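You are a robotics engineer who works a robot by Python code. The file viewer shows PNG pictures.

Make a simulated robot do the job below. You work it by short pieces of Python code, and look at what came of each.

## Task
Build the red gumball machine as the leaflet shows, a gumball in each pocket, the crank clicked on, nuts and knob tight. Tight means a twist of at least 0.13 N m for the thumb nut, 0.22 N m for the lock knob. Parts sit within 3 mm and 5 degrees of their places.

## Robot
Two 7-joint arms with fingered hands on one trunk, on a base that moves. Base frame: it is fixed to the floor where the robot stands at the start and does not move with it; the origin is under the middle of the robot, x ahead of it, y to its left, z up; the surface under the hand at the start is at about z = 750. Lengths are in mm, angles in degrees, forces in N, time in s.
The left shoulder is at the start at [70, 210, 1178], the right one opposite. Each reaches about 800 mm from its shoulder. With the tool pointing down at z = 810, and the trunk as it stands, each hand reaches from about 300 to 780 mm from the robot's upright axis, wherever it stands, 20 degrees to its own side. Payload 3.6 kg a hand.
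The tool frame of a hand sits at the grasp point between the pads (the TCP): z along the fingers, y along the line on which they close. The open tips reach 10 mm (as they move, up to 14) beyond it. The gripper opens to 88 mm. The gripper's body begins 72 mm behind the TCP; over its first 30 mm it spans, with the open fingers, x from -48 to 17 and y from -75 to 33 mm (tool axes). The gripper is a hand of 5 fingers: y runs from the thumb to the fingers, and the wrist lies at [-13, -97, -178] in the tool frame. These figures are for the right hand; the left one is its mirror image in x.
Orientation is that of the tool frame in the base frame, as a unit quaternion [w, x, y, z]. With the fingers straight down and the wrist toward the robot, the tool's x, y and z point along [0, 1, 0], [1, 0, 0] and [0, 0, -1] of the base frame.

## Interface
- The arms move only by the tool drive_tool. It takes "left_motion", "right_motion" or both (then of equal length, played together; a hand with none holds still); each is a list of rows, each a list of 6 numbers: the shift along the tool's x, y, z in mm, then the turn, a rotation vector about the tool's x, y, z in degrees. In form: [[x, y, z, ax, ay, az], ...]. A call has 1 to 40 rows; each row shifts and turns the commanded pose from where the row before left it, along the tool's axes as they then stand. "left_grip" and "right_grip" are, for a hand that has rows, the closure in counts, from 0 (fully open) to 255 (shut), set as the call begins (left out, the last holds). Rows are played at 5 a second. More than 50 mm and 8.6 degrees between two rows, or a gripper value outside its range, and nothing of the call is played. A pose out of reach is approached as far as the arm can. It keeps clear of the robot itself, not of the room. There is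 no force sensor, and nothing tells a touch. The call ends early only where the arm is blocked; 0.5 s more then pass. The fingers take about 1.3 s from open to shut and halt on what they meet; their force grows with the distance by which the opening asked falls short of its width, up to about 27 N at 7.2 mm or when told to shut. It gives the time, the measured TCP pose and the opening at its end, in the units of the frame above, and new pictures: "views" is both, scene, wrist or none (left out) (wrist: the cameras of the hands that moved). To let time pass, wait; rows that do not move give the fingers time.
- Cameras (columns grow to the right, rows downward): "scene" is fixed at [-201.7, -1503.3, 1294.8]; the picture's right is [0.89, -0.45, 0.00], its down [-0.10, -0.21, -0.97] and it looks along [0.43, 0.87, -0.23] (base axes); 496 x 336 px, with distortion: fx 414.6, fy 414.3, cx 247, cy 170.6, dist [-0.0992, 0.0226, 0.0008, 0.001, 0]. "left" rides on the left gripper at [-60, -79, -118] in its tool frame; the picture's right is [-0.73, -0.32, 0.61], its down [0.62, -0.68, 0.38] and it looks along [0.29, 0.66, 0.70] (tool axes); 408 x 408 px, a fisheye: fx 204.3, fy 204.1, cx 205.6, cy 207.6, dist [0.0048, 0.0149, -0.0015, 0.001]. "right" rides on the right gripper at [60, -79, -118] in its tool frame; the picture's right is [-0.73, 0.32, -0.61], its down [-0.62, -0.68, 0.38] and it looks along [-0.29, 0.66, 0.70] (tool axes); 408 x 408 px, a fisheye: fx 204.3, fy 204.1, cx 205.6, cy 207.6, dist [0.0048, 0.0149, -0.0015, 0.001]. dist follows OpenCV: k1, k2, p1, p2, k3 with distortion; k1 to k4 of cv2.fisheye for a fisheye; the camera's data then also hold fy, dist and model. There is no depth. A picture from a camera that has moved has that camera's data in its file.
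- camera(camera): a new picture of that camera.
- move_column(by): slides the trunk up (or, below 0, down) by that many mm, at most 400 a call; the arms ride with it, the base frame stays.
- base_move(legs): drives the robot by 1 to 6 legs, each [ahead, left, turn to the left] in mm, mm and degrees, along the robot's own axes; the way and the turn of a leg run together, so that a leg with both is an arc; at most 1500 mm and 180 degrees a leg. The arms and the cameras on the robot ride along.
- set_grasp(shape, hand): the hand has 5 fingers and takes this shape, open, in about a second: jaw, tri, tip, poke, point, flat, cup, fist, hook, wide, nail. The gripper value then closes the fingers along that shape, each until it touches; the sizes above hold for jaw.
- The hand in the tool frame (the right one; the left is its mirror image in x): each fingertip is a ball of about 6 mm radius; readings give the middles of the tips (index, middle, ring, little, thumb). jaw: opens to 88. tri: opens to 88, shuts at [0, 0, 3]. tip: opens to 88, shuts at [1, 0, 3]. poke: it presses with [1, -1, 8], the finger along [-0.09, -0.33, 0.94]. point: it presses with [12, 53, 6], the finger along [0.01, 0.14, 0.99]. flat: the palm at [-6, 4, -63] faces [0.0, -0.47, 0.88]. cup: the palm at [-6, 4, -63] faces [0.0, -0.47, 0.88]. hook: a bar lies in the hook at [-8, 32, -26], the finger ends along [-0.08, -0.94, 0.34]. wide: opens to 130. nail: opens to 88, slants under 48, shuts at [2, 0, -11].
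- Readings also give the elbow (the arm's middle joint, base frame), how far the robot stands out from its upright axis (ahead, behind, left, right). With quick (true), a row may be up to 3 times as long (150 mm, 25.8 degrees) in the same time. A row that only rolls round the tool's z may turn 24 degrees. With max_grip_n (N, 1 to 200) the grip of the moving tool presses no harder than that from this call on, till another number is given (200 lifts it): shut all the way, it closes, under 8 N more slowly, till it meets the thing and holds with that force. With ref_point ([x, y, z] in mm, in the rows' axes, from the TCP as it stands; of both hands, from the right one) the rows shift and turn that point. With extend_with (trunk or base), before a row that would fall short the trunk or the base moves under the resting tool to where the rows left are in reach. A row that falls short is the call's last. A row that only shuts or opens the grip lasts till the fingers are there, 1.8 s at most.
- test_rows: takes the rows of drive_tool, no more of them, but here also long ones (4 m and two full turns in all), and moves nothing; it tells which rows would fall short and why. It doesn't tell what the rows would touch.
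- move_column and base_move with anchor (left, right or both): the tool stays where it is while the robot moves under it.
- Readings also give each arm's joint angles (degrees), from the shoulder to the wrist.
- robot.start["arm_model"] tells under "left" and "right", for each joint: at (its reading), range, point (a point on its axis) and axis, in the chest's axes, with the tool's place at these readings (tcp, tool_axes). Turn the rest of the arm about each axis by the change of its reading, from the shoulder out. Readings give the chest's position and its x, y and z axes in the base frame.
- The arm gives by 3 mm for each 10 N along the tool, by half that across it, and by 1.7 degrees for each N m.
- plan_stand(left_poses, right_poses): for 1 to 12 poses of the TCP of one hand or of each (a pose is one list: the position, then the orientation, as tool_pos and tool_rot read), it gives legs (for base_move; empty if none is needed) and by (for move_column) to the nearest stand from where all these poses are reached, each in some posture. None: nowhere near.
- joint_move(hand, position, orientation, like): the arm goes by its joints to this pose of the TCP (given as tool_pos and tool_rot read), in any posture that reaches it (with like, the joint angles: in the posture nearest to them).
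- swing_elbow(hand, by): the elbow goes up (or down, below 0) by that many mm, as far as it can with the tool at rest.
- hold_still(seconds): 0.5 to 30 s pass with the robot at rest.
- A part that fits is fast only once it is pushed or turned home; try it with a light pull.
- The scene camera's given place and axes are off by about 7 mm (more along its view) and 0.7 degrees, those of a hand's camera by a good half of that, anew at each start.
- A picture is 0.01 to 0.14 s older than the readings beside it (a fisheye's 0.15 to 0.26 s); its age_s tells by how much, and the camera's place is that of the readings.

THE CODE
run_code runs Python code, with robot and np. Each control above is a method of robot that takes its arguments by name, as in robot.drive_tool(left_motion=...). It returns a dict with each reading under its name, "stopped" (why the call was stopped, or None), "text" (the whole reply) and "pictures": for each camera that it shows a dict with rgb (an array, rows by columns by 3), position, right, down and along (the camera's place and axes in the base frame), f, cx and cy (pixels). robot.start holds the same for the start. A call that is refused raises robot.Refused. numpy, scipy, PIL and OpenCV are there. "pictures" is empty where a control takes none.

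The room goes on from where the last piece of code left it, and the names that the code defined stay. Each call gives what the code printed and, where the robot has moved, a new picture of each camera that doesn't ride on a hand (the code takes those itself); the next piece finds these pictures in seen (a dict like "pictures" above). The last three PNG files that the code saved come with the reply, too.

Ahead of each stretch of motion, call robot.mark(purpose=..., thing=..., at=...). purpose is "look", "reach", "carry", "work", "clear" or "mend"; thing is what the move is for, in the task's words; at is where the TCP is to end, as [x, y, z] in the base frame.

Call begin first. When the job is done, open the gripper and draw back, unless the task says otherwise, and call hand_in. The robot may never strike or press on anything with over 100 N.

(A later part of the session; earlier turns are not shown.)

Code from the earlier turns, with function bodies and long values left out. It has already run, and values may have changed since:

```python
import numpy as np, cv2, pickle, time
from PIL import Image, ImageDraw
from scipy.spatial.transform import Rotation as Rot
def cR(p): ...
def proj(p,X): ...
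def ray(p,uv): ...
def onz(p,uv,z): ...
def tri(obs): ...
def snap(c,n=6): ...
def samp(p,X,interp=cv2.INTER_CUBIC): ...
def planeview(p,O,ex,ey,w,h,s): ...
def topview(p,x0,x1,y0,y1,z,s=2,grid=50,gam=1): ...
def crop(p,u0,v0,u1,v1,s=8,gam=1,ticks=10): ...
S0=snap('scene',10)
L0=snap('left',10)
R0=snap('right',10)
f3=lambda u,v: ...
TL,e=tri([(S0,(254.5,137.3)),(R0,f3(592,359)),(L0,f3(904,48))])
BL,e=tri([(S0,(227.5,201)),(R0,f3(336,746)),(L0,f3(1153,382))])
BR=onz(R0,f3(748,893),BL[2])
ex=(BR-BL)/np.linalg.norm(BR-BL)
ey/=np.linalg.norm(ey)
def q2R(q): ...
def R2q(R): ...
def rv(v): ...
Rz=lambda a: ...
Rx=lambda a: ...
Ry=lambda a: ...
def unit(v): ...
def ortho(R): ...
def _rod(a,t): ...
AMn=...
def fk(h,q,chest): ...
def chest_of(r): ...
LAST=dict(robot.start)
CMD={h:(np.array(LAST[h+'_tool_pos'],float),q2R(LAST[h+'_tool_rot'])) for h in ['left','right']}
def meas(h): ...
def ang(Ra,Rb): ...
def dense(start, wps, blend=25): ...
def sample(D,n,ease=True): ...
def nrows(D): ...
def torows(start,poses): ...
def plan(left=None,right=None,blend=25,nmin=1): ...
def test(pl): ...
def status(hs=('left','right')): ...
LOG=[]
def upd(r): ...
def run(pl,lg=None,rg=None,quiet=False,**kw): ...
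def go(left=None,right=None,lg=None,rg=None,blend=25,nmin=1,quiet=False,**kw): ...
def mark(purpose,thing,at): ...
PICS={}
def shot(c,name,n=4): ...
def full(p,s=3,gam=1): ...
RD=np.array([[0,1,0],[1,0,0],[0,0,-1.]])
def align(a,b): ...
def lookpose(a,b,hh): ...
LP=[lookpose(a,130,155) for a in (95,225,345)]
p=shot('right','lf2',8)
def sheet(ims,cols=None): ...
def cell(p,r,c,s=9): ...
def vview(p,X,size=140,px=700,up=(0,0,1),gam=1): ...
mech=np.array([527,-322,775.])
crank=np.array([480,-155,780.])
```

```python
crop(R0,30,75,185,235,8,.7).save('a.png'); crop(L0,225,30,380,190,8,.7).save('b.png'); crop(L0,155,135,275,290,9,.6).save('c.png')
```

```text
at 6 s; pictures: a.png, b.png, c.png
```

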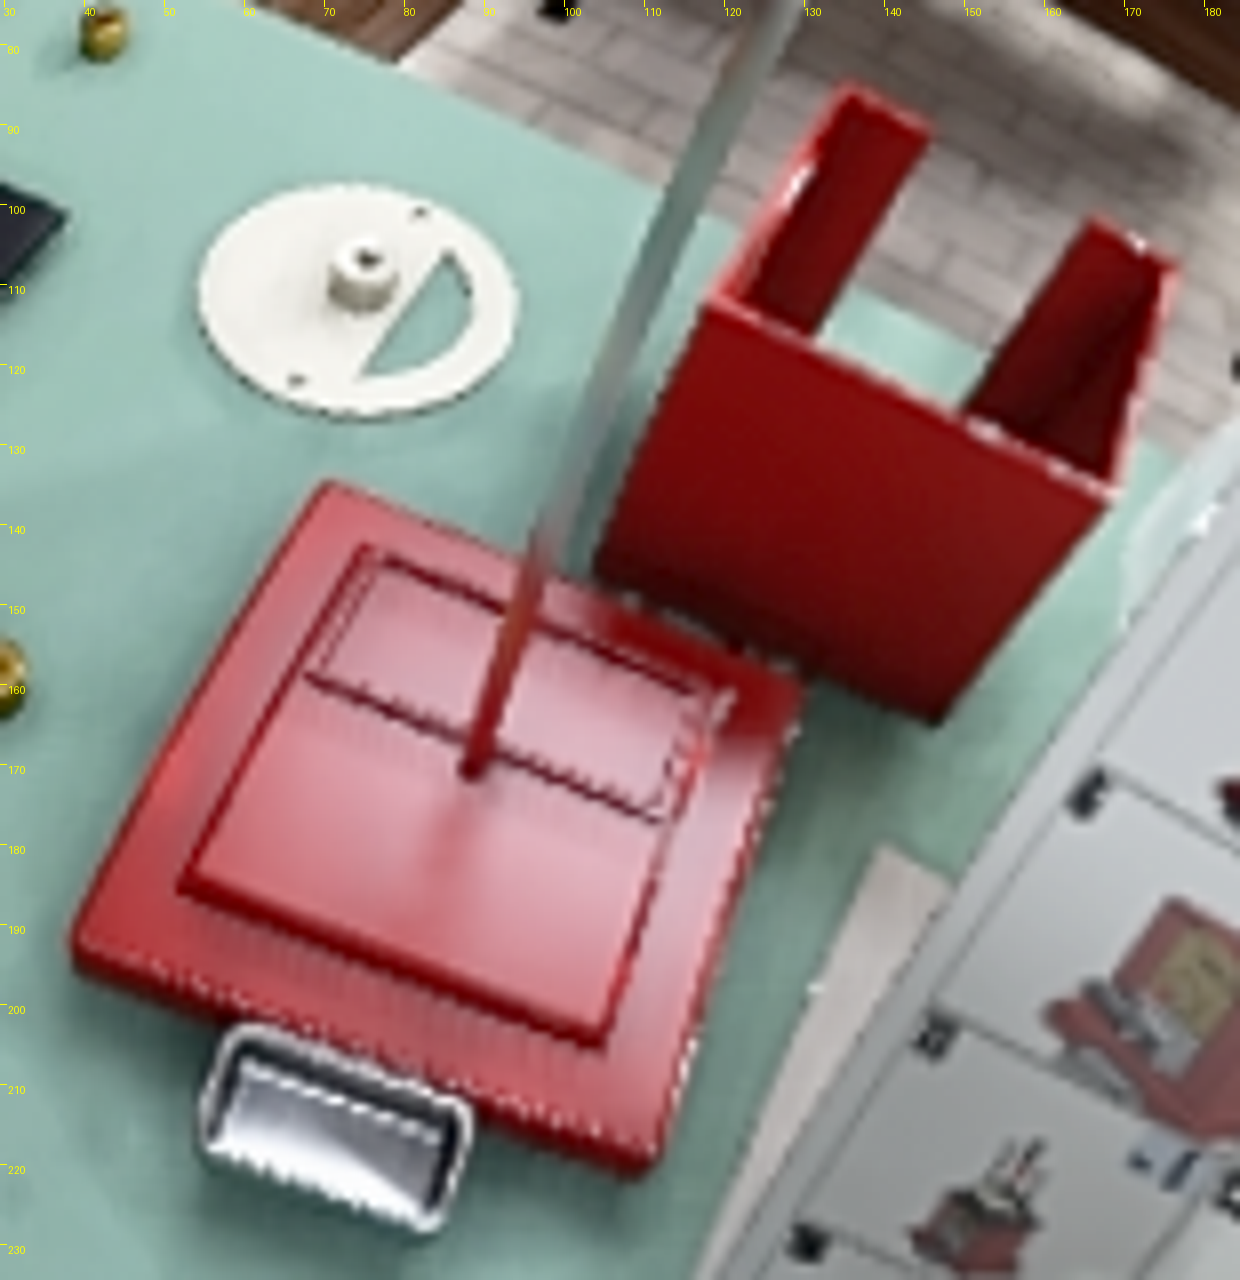

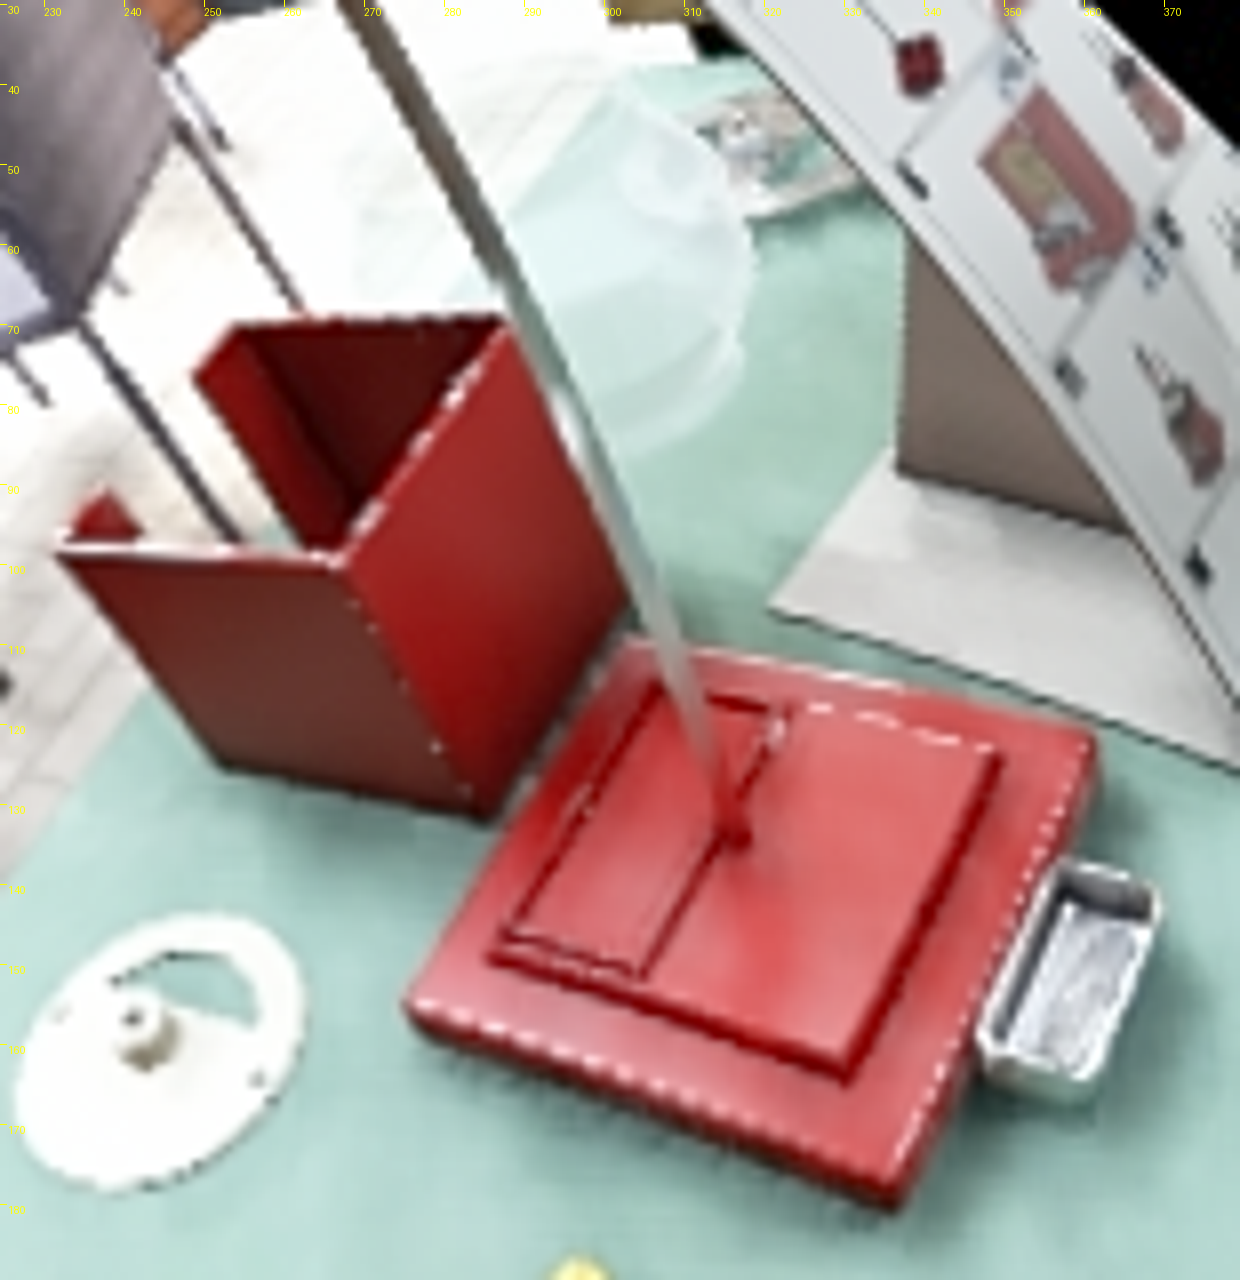

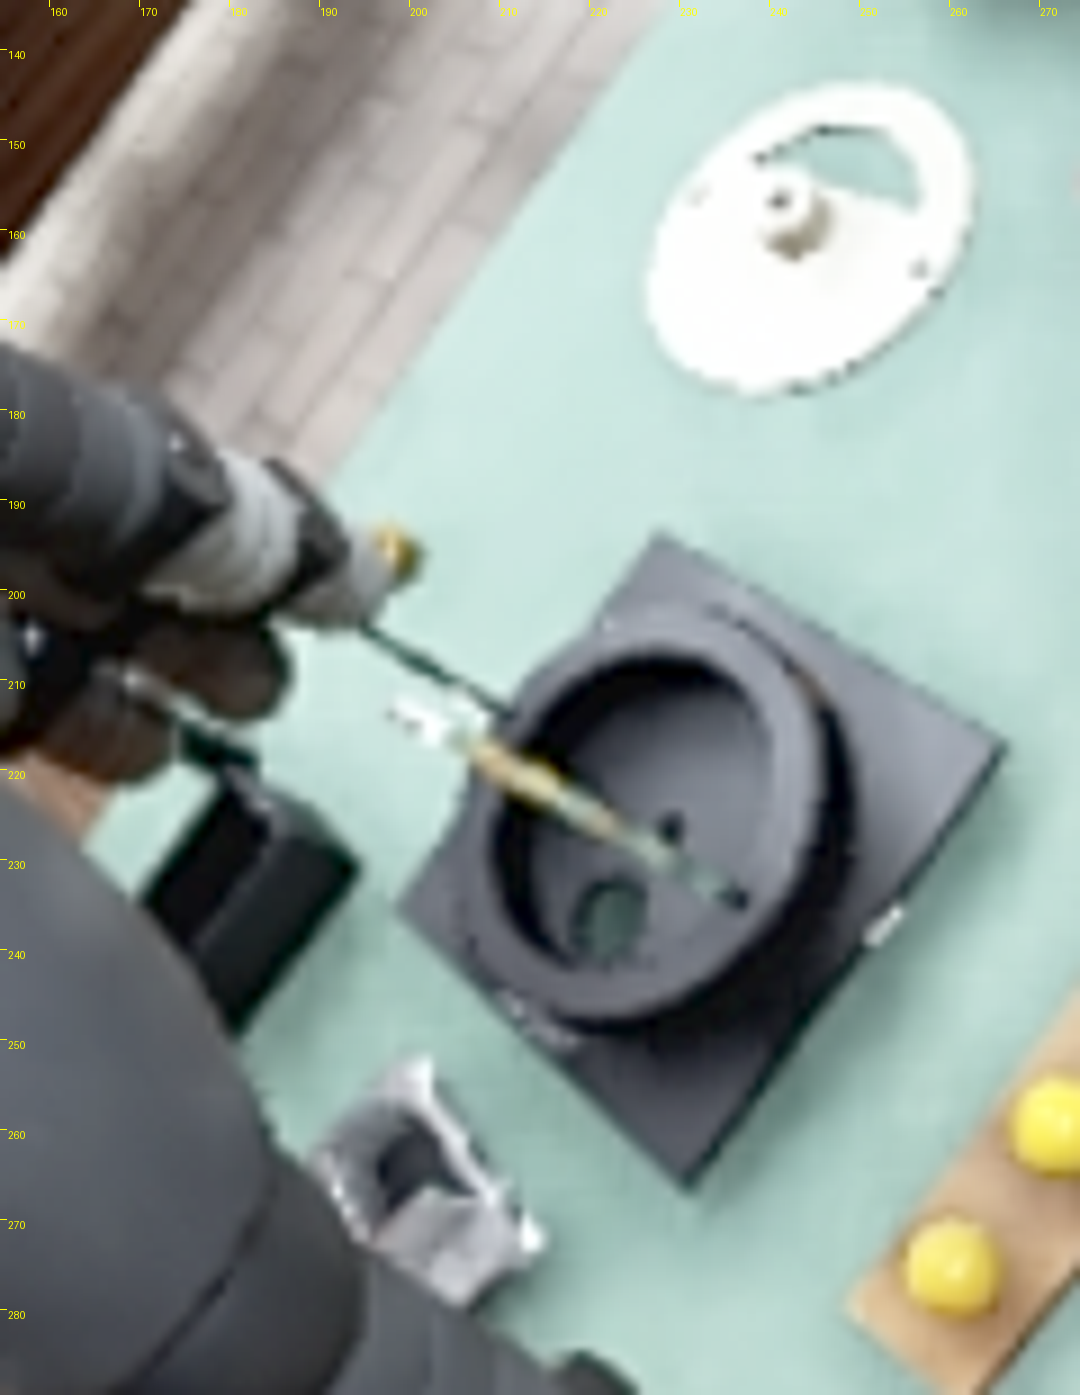

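```python
def cp(u0,v0,s): return lambda x,y: np.array([u0+(x+.5)/s-.5,v0+(y+.5)/s-.5])
a=cp(30,75,8);b=cp(225,30,8);c=cp(155,135,9)
OBS={}
def ob(name,**k): OBS.setdefault(name,{}).update({kk:np.array(v,float) for kk,v in k.items()})
ob('base_BL',R0=a(327,478),L0=b(402,1000)); ob('base_FL',R0=a(72,940),L0=b(893,1195)); ob('base_FR',R0=a(652,1165),L0=b(1097,732)); ob('base_BR',R0=a(808,678),L0=b(632,630))
ob('plat_FL',R0=a(182,875),L0=b(842,1063)); ob('plat_FR',R0=a(602,1033),L0=b(997,748)); ob('plat_BL',R0=a(366,543),L0=b(490,950))
ob('body_NL',R0=a(702,300),L0=b(338,570)); ob('body_NR',R0=a(1118,497),L0=b(515,315)); ob('body_FL',R0=a(848,82),L0=b(55,547)); ob('body_FR',R0=a(1182,262),L0=b(232,322))
ob('slot_L',R0=a(932,130),L0=b(107,492)); ob('slot_R',R0=a(1090,220),L0=b(192,375))
ob('body_NLb',R0=a(592,572),L0=b(492,825))
ob('wh_hole',R0=a(367,260),L0=b(134,1018)); ob('wh_h1',R0=a(420,212),L0=b(62,1015)); ob('wh_h2',R0=a(296,380),L0=b(257,1078))
ob('nut2',R0=a(104,32),L0=c(397,552)); ob('deckc',R0=a(70,212),L0=c(660,532))
ob('rodfoot',R0=a(470,772),L0=b(738,838))
TH=19.5
def toT(X): return np.asarray(X,float)@Rz(TH)
def T(u,v,z): return Rz(TH)@np.array([u,v,z],float)
XX={}
for k,o in OBS.items():
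    X,e=tri([(PICS[n],uv) for n,uv in o.items()]); XX[k]=X; print(k,X,toT(X),e)
```

```text
base_BL [630.83 303.26 782.42] [695.88  75.29 782.42] [1.0, 0.94]
base_FL [479.62 245.54 775.36] [534.07  71.36 775.36] [0.33, 0.31]
base_FR [533.89  93.88 785.74] [534.6  -89.72 785.74] [0.55, 0.48]
base_BR [684.87 151.62 788.99] [696.2  -85.69 788.99] [0.33, 0.3]
plat_FL [508.48 232.31 790.38] [556.86  49.25 790.38] [0.63, 0.58]
plat_FR [548.42 123.97 794.3 ] [558.35 -66.21 794.3 ] [0.06, 0.05]
plat_BL [618.53 274.09 788.36] [674.54  51.9  788.36] [0.74, 0.69]
body_NL [685.08 234.13 880.46] [723.94  -7.99 880.46] [1.39, 1.27]
body_NR [733.72 114.49 880.85] [ 729.85 -137.    880.85] [0.99, 0.87]
body_FL [802.88 277.74 883.42] [849.54  -6.2  883.42] [0.87, 0.8]
body_FR [849.52 159.38 883.49] [ 853.99 -133.34  883.49] [0.88, 0.8]
slot_L [815.04 248.12 880.78] [851.12 -38.18 880.78] [0.62, 0.57]
slot_R [832.61 190.22 884.12] [848.35 -98.62 884.12] [1.3, 1.19]
body_NLb [683.99 231.79 761.85] [722.13  -9.83 761.85] [0.62, 0.57]
wh_hole [707.75 370.25 778.49] [790.75 112.76 778.49] [1.08, 1.02]
wh_h1 [753.64 389.66 762.48] [840.49 115.74 762.48] [0.73, 0.7]
wh_h2 [664.03 352.51 762.67] [743.62 110.64 762.67] [0.98, 0.93]
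nut2 [717.17 539.74 766.09] [856.2  269.38 766.09] [0.87, 0.84]
deckc [649.71 461.5  765.33] [766.49 218.15 765.33] [0.67, 0.65]
rodfoot [583.47 198.47 793.89] [616.26  -7.68 793.89] [1.08, 0.98]
at 6 s; pictures: none, as the robot has not moved
```

```python
c=cp(155,135,9)
for nme,uv,z in [('box corner',c(360,868),760),('box near left',c(238,1040),760),('chute a',c(425,1060),800),('chute b',c(540,1240),800),('deck NR',c(1005,742),765),('deck NL',c(687,1185),765),('deck FL',c(397,910),765),('deck hole',c(668,828),765),('spacer foot',c(255,765),760)]:
    print(nme,toT(onz(L0,uv,z)))
print('spacer',toT(onz(S0,(219,170),760)))
print('globe foot',toT(onz(L0,b(690,400),760)),'retainer',toT(onz(L0,b(790,150),765)),toT(onz(S0,(331,200),765)))
print('leaflet',toT(TL),toT(BL),toT(BR),toT(TL+410*ex))
def ik(h,p,R,chest,q0,wreg=0.02,it=60,margin=3):
    m=AMn[h]; q=np.array(q0,float); lo=m['rng'][:,0]+margin; hi=m['rng'][:,1]-margin; q=np.clip(q,lo,hi)
    for i in range(it):
        pp,RR,pts,axs=fk(h,q,chest)
        e=np.r_[p-pp,200*Rot.from_matrix(R@RR.T).as_rotvec()]
        if np.linalg.norm(e)<0.3: break
        J=np.vstack([np.cross(axs,pp-pts).T,200*axs.T])*np.pi/180
        W=np.clip(np.minimum(q-lo,hi-q)/25,0.03,1)
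        for rep in range(2):
            Jw=J*W; dq=W*(Jw.T@np.linalg.solve(Jw@Jw.T+wreg*np.eye(6),e))
            if rep==0: W=np.where(((q-lo<hi-q)&(dq>0))|((q-lo>=hi-q)&(dq<0)),1,np.where(np.minimum(q-lo,hi-q)<1e-6,1e-3,W))
        s=max(1,np.abs(dq).max()/15); q=np.clip(q+dq/s,lo,hi)
    return q,float(np.linalg.norm(e)),pts
def chestT(u,v,z=1177,hd=0): return (T(u,v,z),Rz(TH+hd))
RT=Rz(TH)@RD
def ori(yaw=0,roll=0,pitch=0): # yaw about vertical (table frame), roll about tool y, pitch about tool x
    return Rz(TH+yaw)@RD@Ry(roll)@Rx(pitch)
rng_=np.random.default_rng(0)
def iks(h,p,R,chest,n=12):
    out=[];m=AMn[h]
    for i in range(n):
        q0=np.array(LAST[h+'_joint angles']) if i==0 else m['rng'][:,0]+(m['rng'][:,1]-m['rng'][:,0])*rng_.uniform(.15,.85,7)
        q,e,pts=ik(h,p,R,chest,q0)
        if e<1: out.append((q,pts[3]))
    return out
for h in ['left','right']:
  for nm,pt in (('body far',T(850,-71,860)),('body left',T(788,-10,860)),('body right',T(788,-132,860)),('rodtop',T(616,-8,1240)),('seat',T(616,-8,885))):
    print(h,nm,[y for y in range(-180,180,30) if iks(h,pt,ori(y),chestT(170,-20),5)])
```

```text
box corner [795.01 355.58 760.  ]
box near left [794.77 424.28 760.  ]
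chute a [695.41 369.93 800.  ]
chute b [632.88 380.08 800.  ]
deck NR [631.75 216.46 765.  ]
deck NL [630.27 353.37 765.  ]
deck FL [767.16 355.41 765.  ]
deck hole [702.82 285.44 765.  ]
spacer foot [864.1  356.35 760.  ]
spacer [835.49 344.15 760.  ]
globe foot [ 757.96 -249.6   760.  ] retainer [ 786.08 -450.51  765.  ] [ 775.51 -433.28  765.  ]
leaflet [ 624.75 -125.31 1021.76] [ 482.58 -108.68  761.06] [ 441.71 -513.95  761.06] [ 583.61 -533.24 1021.76]
left body far [-30, 0]
left body left [-90, -60, -30, 0, 30, 60]
left body right [-60, -30, 0]
left rodtop [-90, -60, 0, 30]
left seat [-150, -120, -90, -60, -30, 30]
right body far [-30, 0, 30, 60]
right body left [-30, 0, 30, 60, 90]
right body right [-60, -30, 0, 30, 60, 90]
right rodtop [-30, 0, 30, 60, 90]
right seat [-60, -30, 0, 30, 60, 90, 120, 150]
at 6 s; pictures: none, as the robot has not moved
```

```python
tgt=np.array([345,-130,1060.])
mark('clear','leaflet',tgt)
go(right=[(tgt,RD)],rg=0)
mark('reach','coin box',T(518,403,1045))
r=upd(robot.base_move(legs=[[153.5,-4,19.5]])); print(r['text'])
for h in CMD: CMD[h]=meas(h)
print([toT(meas(h)[0]) for h in CMD])
L1=shot('left','L1',8);R1=shot('right','R1',8)
full(L1).save('a.png');full(R1).save('b.png')
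```

```text
right pos [ 419.2 -194.6 1015. ] err [ 74.2 -64.6 -45. ] rerr [-0.16 -3.57 -1.86] gap 86.7 
   q [116.2, 64.8, -115.6, 144.0, 53.7, -75.0, 87.4] elbow [215.6, -477.8, 1234.1]
t 8.3 chest [1.2, -0.4, 1176.6] stopped None
t: 13.7
left_tool_pos: [355.2, 553.1, 1047.2]
left_tool_rot: [0.001, 0.578, 0.816, -0.001]
left_finger_gap: 87.7
left_shape: jaw
left_fingertips: [[-4.9, 49.3, 2.0], [8.9, 50.1, 2.9], [22.7, 49.6, 0.8], [35.5, 47.6, -15.4], [-0.4, -50.5, 1.6]]
left_joint angles: [32.8, 126.5, -44.9, 128.6, 98.8, -31.5, 19.3]
left_elbow: [-9.7, 463.7, 1327.7]
right_tool_pos: [612.7, -22.2, 1015.3]
right_tool_rot: [0.019, 0.592, 0.805, 0.024]
right_finger_gap: 86.6
right_shape: jaw
right_fingertips: [[5.0, 45.4, 4.3], [-9.2, 49.7, 2.5], [-23.4, 50.2, 0.3], [-35.8, 48.3, -16.1], [0.5, -49.8, 1.0]]
right_joint angles: [116.2, 64.8, -115.6, 144.0, 53.9, -75.1, 87.5]
right_elbow: [513.1, -357.3, 1233.7]
trunk travel left (down, up): [-713.0, 227.0]
robot x, y, heading: [148.4, 21.1, 19.6]
stands out: [482.0, 267.0, 539.0, 543.0]
chest position: [152.8, 23.5, 1177.9]
chest axes: [[0.9431, 0.3324, -0.0017], [-0.3324, 0.9431, -0.0005], [0.0014, 0.001, 1.0]]
[array([ 519.45,  402.81, 1047.2 ]), array([ 570.15, -225.45, 1015.3 ])]
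at 14 s; pictures: scene, a.png, b.png
```

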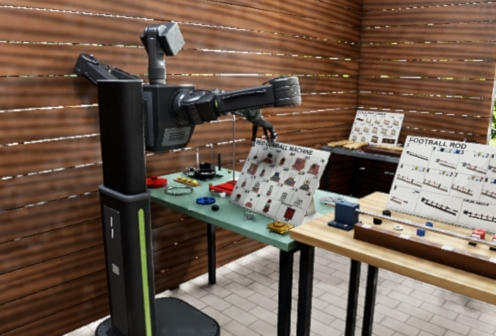

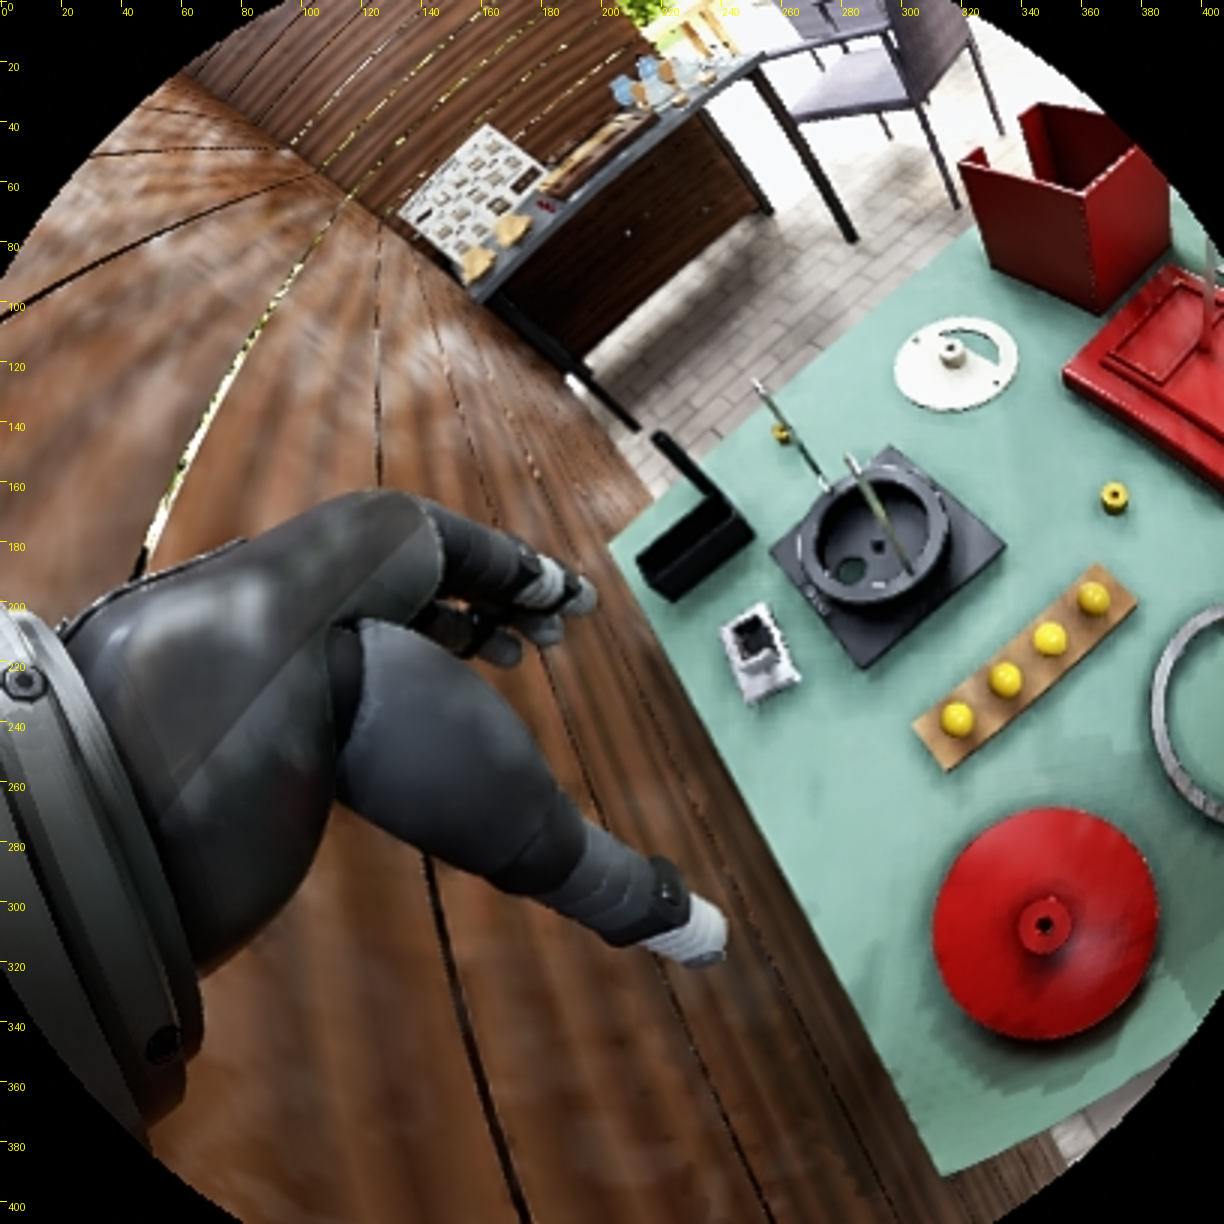

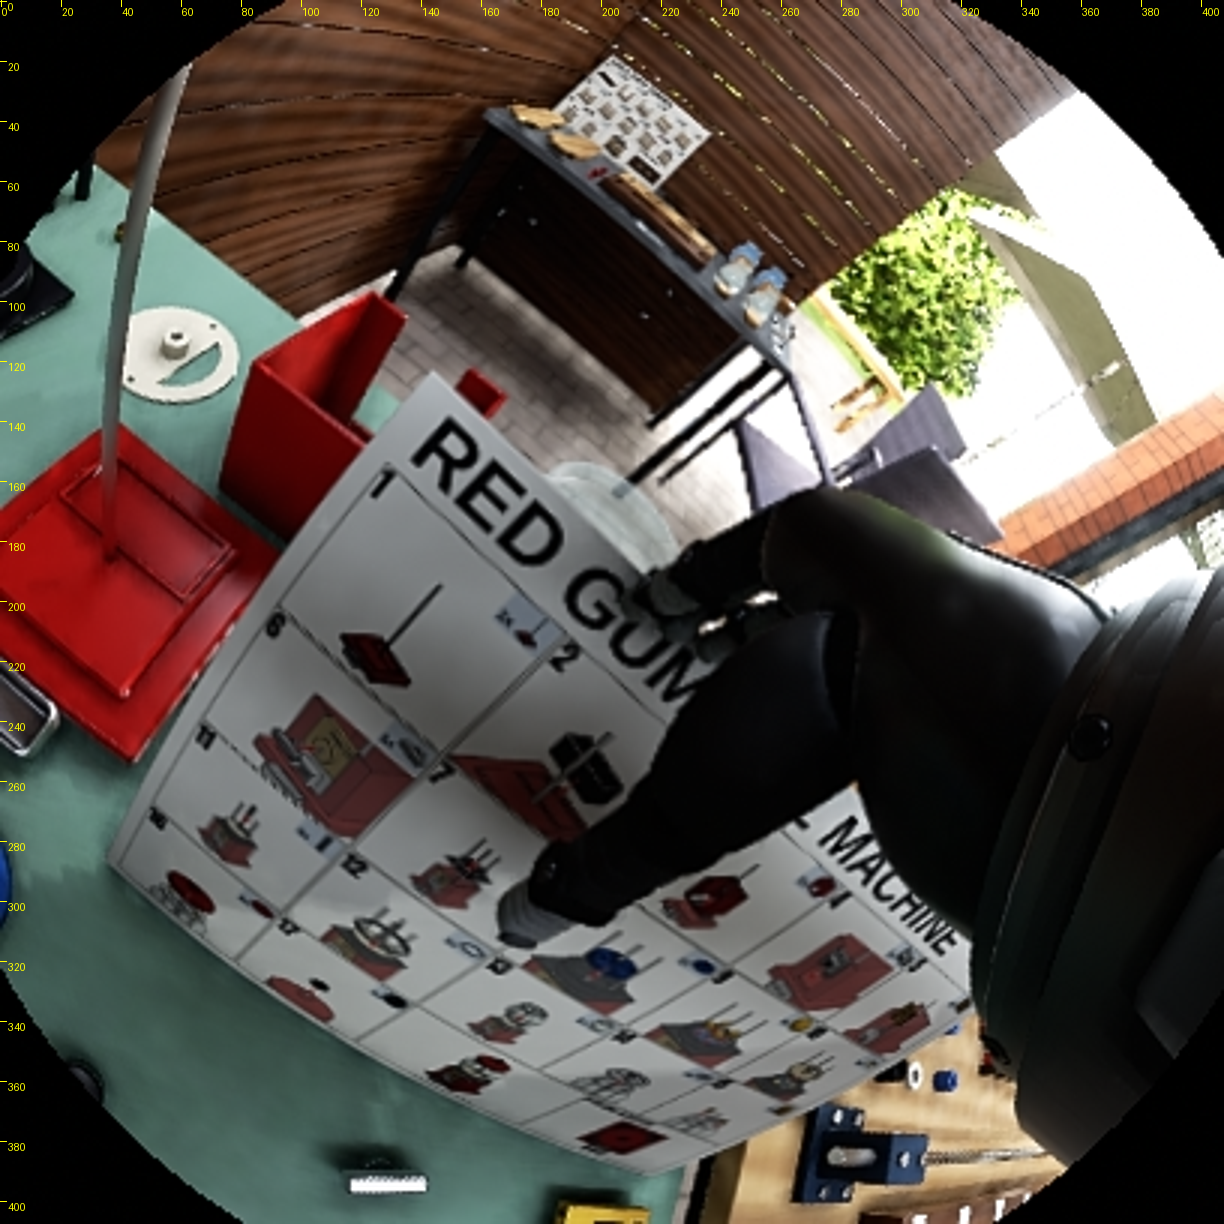

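```python
print(LOG[-2]['text'][:900])
S1=shot('scene','S1',8)
sheet([crop(S0,215,125,340,240,6),crop(S1,215,125,340,240,6)]).save('a.png')
def run(pl,lg=None,rg=None,quiet=False,tol=8,**kw):
    n=len(next(iter(pl.values()))); k=int(np.ceil(n/40)); m=int(np.ceil(n/k))
    for i in range(0,n,m):
        a=dict(kw)
        for h,ps in pl.items(): a[h+'_motion']=torows(CMD[h],ps[i:i+m])
        t=robot.test_rows(**{k_:v for k_,v in a.items() if k_.endswith('_motion')})['text']
        if not t.startswith('every row is in reach') and 'extend_with' not in kw: print(t); raise RuntimeError('not in reach, nothing moved in this part')
        if lg is not None and 'left' in pl: a['left_grip']=int(lg)
        if rg is not None and 'right' in pl: a['right_grip']=int(rg)
        r=upd(robot.drive_tool(**a))
        for h,ps in pl.items(): CMD[h]=ps[i:i+m][-1]
        bad=any(np.linalg.norm(meas(h)[0]-CMD[h][0])>tol or ang(meas(h)[1],CMD[h][1])>4 for h in pl)
        if r['stopped'] or bad or not r['text'].startswith('t:'):
            print('NOTE:',r['text'][:r['text'].find('left_tool_pos')]); 
        if r['stopped'] or bad:
            status(pl.keys())
            for h in pl: CMD[h]=meas(h)
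            raise RuntimeError('stopped or short')
    if not quiet: status(pl.keys())
    return r
def status(hs=('left','right')):
    for h in hs:
        p,R=meas(h)
        print(h,'T',toT(p),'errT',toT(p-CMD[h][0]),'rerr',toT(np.degrees(Rot.from_matrix(R@CMD[h][1].T).as_rotvec())),'gap',LAST[h+'_finger_gap'],'\n   q',LAST[h+'_joint angles'],'elbowT',toT(LAST[h+'_elbow']))
    print('t',LAST['t'],'chestT',toT(LAST['chest position']),'stopped',LAST['stopped'])
status()
test(plan(right=[(T(560,-215,1075),RT)]))
```

```text
t: 8.3
left_tool_pos: [369.0, 433.0, 1046.4]
left_tool_rot: [0.0, 0.707, 0.707, -0.001]
left_finger_gap: 87.7
left_shape: jaw
left_fingertips: [[-4.9, 49.3, 2.0], [8.9, 50.1, 2.9], [22.7, 49.6, 0.8], [35.5, 47.6, -15.4], [-0.4, -50.5, 1.6]]
left_joint angles: [32.8, 126.5, -44.8, 128.6, 98.8, -31.5, 19.3]
left_elbow: [-4.3, 466.1, 1326.6]
right_tool_pos: [419.2, -194.6, 1015.0]
right_tool_rot: [0.023, 0.718, 0.695, 0.021]
right_finger_gap: 86.7
right_shape: jaw
right_fingertips: [[5.0, 45.4, 4.3], [-9.2, 49.7, 2.5], [-23.4, 50.2, 0.3], [-35.8, 48.3, -16.1], [0.5, -49.8, 1.0]]
right_joint angles: [116.2, 64.8, -115.6, 144.0, 53.7, -75.0, 87.4]
right_elbow: [215.6, -477.8, 1234.1]
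right hand out of reach, approached as far as the arm can: row 8 (row 8: joint 4 at its end (1 is at the shoulder); short by 9.0 mm and 0.0 degrees)
right joints allow a turn about the tool's z of: [100.0, -160.0
left T [ 519.45  402.81 1047.2 ] errT [0. 0. 0.] rerr [0. 0. 0.] gap 87.7 
   q [32.8, 126.5, -44.9, 128.6, 98.8, -31.5, 19.3] elbowT [ 145.64  440.34 1327.7 ]
right T [ 570.15 -225.45 1015.3 ] errT [0. 0. 0.] rerr [0. 0. 0.] gap 86.6 
   q [116.2, 64.8, -115.6, 144.0, 53.9, -75.1, 87.5] elbowT [ 364.4  -508.08 1233.7 ]
t 13.7 chestT [ 151.88  -28.85 1177.9 ] stopped None
2 rows: every row is in reach
right fingertips at the last pose, as now bent (base frame): [[641.0, 5.0, 1072.0], [649.0, -7.0, 1072.0], [654.0, -20.0, 1075.0], [657.0, -33.0, 1091.0], [552.0, -32.0, 1074.0]]
at 14 s; pictures: scene, a.png
```

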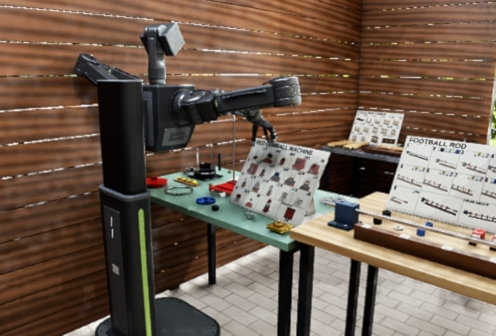

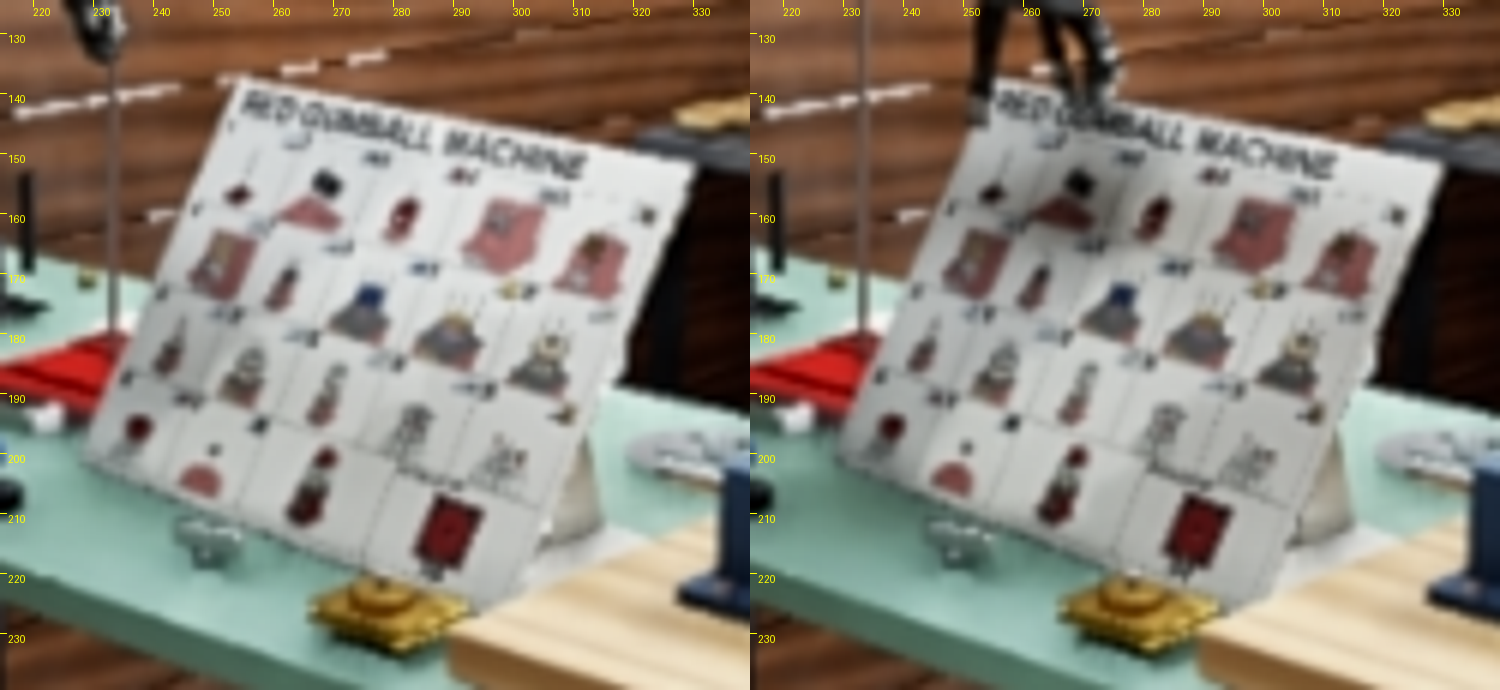

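```python
mark('reach','coin box',T(760,410,960))
pl=plan(left=[(T(760,405,1010),ori(0,0))],right=[(T(572,-222,1060),RT,25),(T(640,-170,1085),RT),(T(740,-150,1075),RT)])
print(test(pl))
print(ori(0,12)@[0,0,-178]@Rz(TH))
run(pl)
L2=shot('left','L2',8);R2=shot('right','R2',8)
full(L2).save('a.png');full(R2).save('b.png')
```

```text
8 rows: every row is in reach
left fingertips at the last pose, as now bent (base frame): [[629.0, 646.0, 1009.0], [625.0, 660.0, 1008.0], [620.0, 673.0, 1011.0], [614.0, 684.0, 1027.0], [534.0, 618.0, 1010.0]]
right fingertips at the last pose, as now bent (base frame): [[789.0, 126.0, 1073.0], [797.0, 114.0, 1073.0], [802.0, 101.0, 1076.0], [804.0, 88.0, 1092.0], [700.0, 89.0, 1075.0]]
every row is in reach
left fingertips at the last pose, as now bent (base frame): [[629.0, 646.0, 1009.0], [625.0, 660.0, 1008.0], [620.0, 673.0, 1011.0], [614.0, 684.0, 1027.0], [534.0, 618.0, 1010.0]]
right fingertips at the last pose, as now bent (base frame): [[789.0, 126.0, 1073.0], [797.0, 114.0, 1073.0], [802.0, 101.0, 1076.0], [804.0, 88.0, 1092.0], [700.0, 89.0, 1075.0]]
[  0.   -37.01 174.11]
NOTE: t: 14.9

left T [ 570.92  399.86 1038.3 ] errT [-189.08   -5.14   28.3 ] rerr [ 0.21  0.29 -0.28] gap 87.7 
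   q [22.5, 116.7, -32.2, 120.7, 93.3, -37.0, 24.2] elbowT [ 197.37  461.8  1300.4 ]
right T [ 577.24 -220.11 1051.1 ] errT [-162.76  -70.11  -23.9 ] rerr [ 0.19 -1.27 -0.12] gap 86.7 
   q [124.5, 62.3, -115.2, 139.8, 66.3, -73.3, 81.5] elbowT [ 363.24 -500.88 1261.1 ]
t 14.9 chestT [ 151.21  -30.74 1176.6 ] stopped stopped in row 4 (left hand): the arm was blocked; the commanded pose is now the measured one
Traceback (most recent call last):
  File "code14", line 6, in <module>
    run(pl)
    ~~~^^^^
  File "code13", line 22, in run
    raise RuntimeError('stopped or short')
RuntimeError: stopped or short
at 15 s; pictures: scene
```

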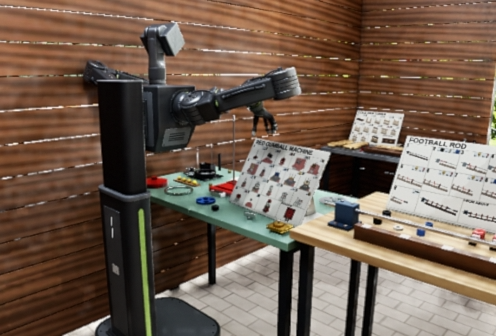

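```python
print(LAST['text'])
L2=shot('left','L2',8);R2=shot('right','R2',8)
for nme,p,uv in [('L1',L1,[(652,497),(618,445),(600,420)]),('R1',R1,[(310,310),(370,280),(455,245)]),('R0',R0,[(240,248),(300,200),(350,160)])]:
    print(nme,[toT(onz(p,f3(*q),0)) for q in uv])
def wallview(p,V,s=.7): return planeview(p,T(200,V,1300),T(1,0,0),[0,0,-1],1000,900,s)
for V in (480,500,520,530,540,550,560,580,600):
    out=[]
    for p,q in ((L0,L1),(L0,L2),(L1,L2)):
        g=[]
        for w in (p,q):
            A=cv2.cvtColor(planeview(w,T(330,V,900),T(1,0,0),[0,0,-1],200,250,1),cv2.COLOR_RGB2GRAY).astype(np.float32); A=A-cv2.GaussianBlur(A,(0,0),8); g.append(A.ravel())
        out.append(np.corrcoef(*g)[0,1])
    print(V,np.array(out))
sheet([wallview(L0,540),wallview(L1,540),wallview(L2,540),wallview(S0,540)],2).save('a.png')
full(L2).save('b.png')
```

```text
t: 14.9
left_tool_pos: [404.7, 567.5, 1038.3]
left_tool_rot: [-0.003, 0.579, 0.815, -0.001]
left_finger_gap: 87.7
left_shape: jaw
left_fingertips: [[-4.9, 49.3, 2.0], [8.9, 50.1, 2.9], [22.7, 49.6, 0.8], [35.5, 47.6, -15.4], [-0.4, -50.5, 1.6]]
left_joint angles: [22.5, 116.7, -32.2, 120.7, 93.3, -37.0, 24.2]
left_elbow: [31.9, 501.2, 1300.4]
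right_tool_pos: [617.6, -14.8, 1051.1]
right_tool_rot: [0.005, 0.578, 0.816, 0.01]
right_finger_gap: 86.7
right_shape: jaw
right_fingertips: [[5.0, 45.4, 4.3], [-9.2, 49.7, 2.5], [-23.4, 50.2, 0.3], [-35.8, 48.3, -16.1], [0.5, -49.8, 1.0]]
right_joint angles: [124.5, 62.3, -115.2, 139.8, 66.3, -73.3, 81.5]
right_elbow: [509.6, -350.9, 1261.1]
left joints allow a turn about the tool's z of: [60.0, -120.0]
right joints allow a turn about the tool's z of: [90.0, -140.0]
trunk travel left (down, up): [-712.0, 228.0]
robot x, y, heading: [148.3, 21.1, 19.6]
stands out: [491.0, 267.0, 560.0, 538.0]
chest position: [152.8, 21.5, 1176.6]
chest axes: [[0.9433, 0.3321, -0.0012], [-0.3321, 0.9433, 0.0009], [0.0014, -0.0004, 1.0]]
stopped in row 4 (left hand): the arm was blocked; the commanded pose is now the measured one
L1 [array([1840.57,  548.41,    0.  ]), array([2165.04,  542.01,    0.  ]), array([2364.39,  542.31,    0.  ])]
R1 [array([1878.39,  572.5 ,    0.  ]), array([2195.35,  576.56,    0.  ]), array([2787.14,  573.74,    0.  ])]
R0 [array([1921.4 ,  559.68,    0.  ]), array([2309.59,  547.59,    0.  ]), array([2753.42,  550.21,    0.  ])]
480 [0.44 0.64 0.51]
500 [-0.05 -0.05  0.44]
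520 [ 0.03 -0.    0.18]
530 [-0.   -0.02  0.23]
540 [-0.03 -0.16  0.25]
550 [ 0.   -0.06  0.24]
560 [-0.03 -0.05  0.22]
580 [-0.05 -0.03  0.15]
600 [-0.03  0.    0.12]
at 15 s; pictures: a.png, b.png
```

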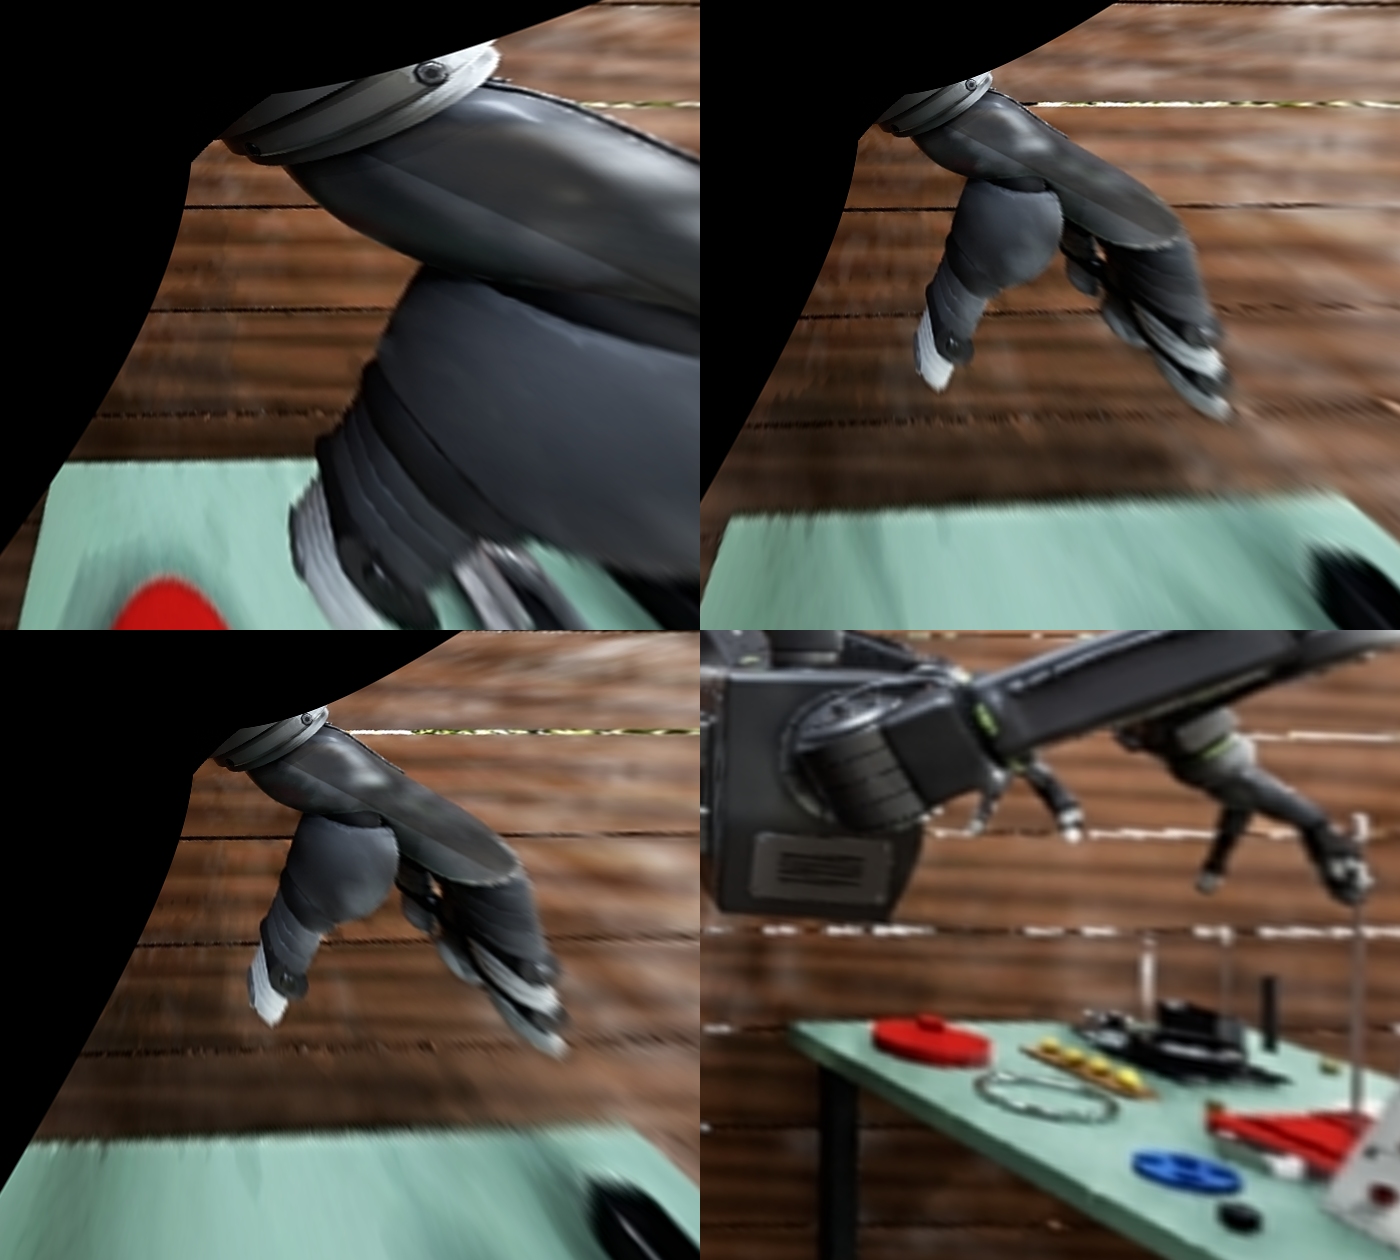

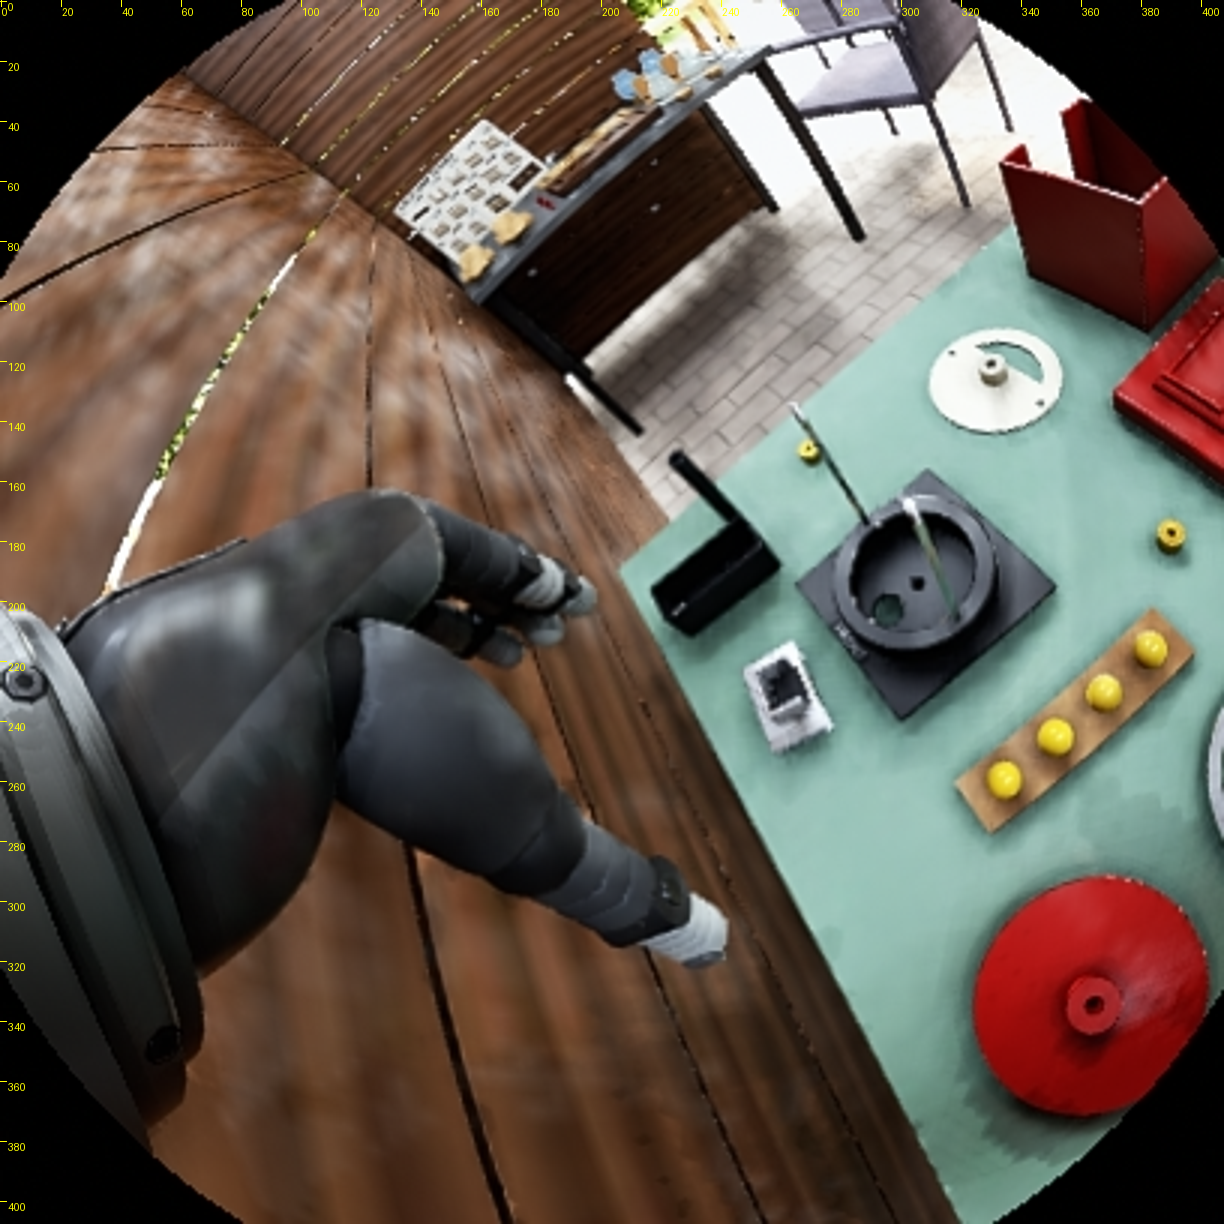

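```python
mark('mend','coin box',T(606,335,1038))
r=upd(robot.base_move(legs=[[35,-65,0]]))
for h in CMD: CMD[h]=meas(h)
status(); print(LAST['stands out'],LAST['robot x, y, heading'],r['text'][-200:])
L3=shot('left','L3',8);R3=shot('right','R3',8)
crop(L3,170,110,340,290,7,.6).save('a.png');full(R3).save('b.png')
```

```text
left T [ 607.    338.18 1039.3 ] errT [0. 0. 0.] rerr [0. 0. 0.] gap 87.7 
   q [22.2, 116.3, -31.8, 120.2, 93.4, -37.3, 24.0] elbowT [ 235.55  400.34 1297.  ]
right T [ 612.59 -285.04 1051.5 ] errT [0. 0. 0.] rerr [0. 0. 0.] gap 86.7 
   q [124.3, 62.6, -115.1, 140.0, 66.2, -73.5, 81.4] elbowT [ 395.25 -563.56 1258.4 ]
t 16.9 chestT [ 186.69  -92.63 1176.3 ] stopped None
[490.0, 267.0, 563.0, 537.0] [204.2, -24.9, 19.6] heading: [204.2, -24.9, 19.6]
stands out: [490.0, 267.0, 563.0, 537.0]
chest position: [206.9, -25.0, 1176.3]
chest axes: [[0.9431, 0.3325, -0.0016], [-0.3325, 0.9431, -0.0007], [0.0013, 0.0012, 1.0]]
at 17 s; pictures: scene, a.png, b.png
```

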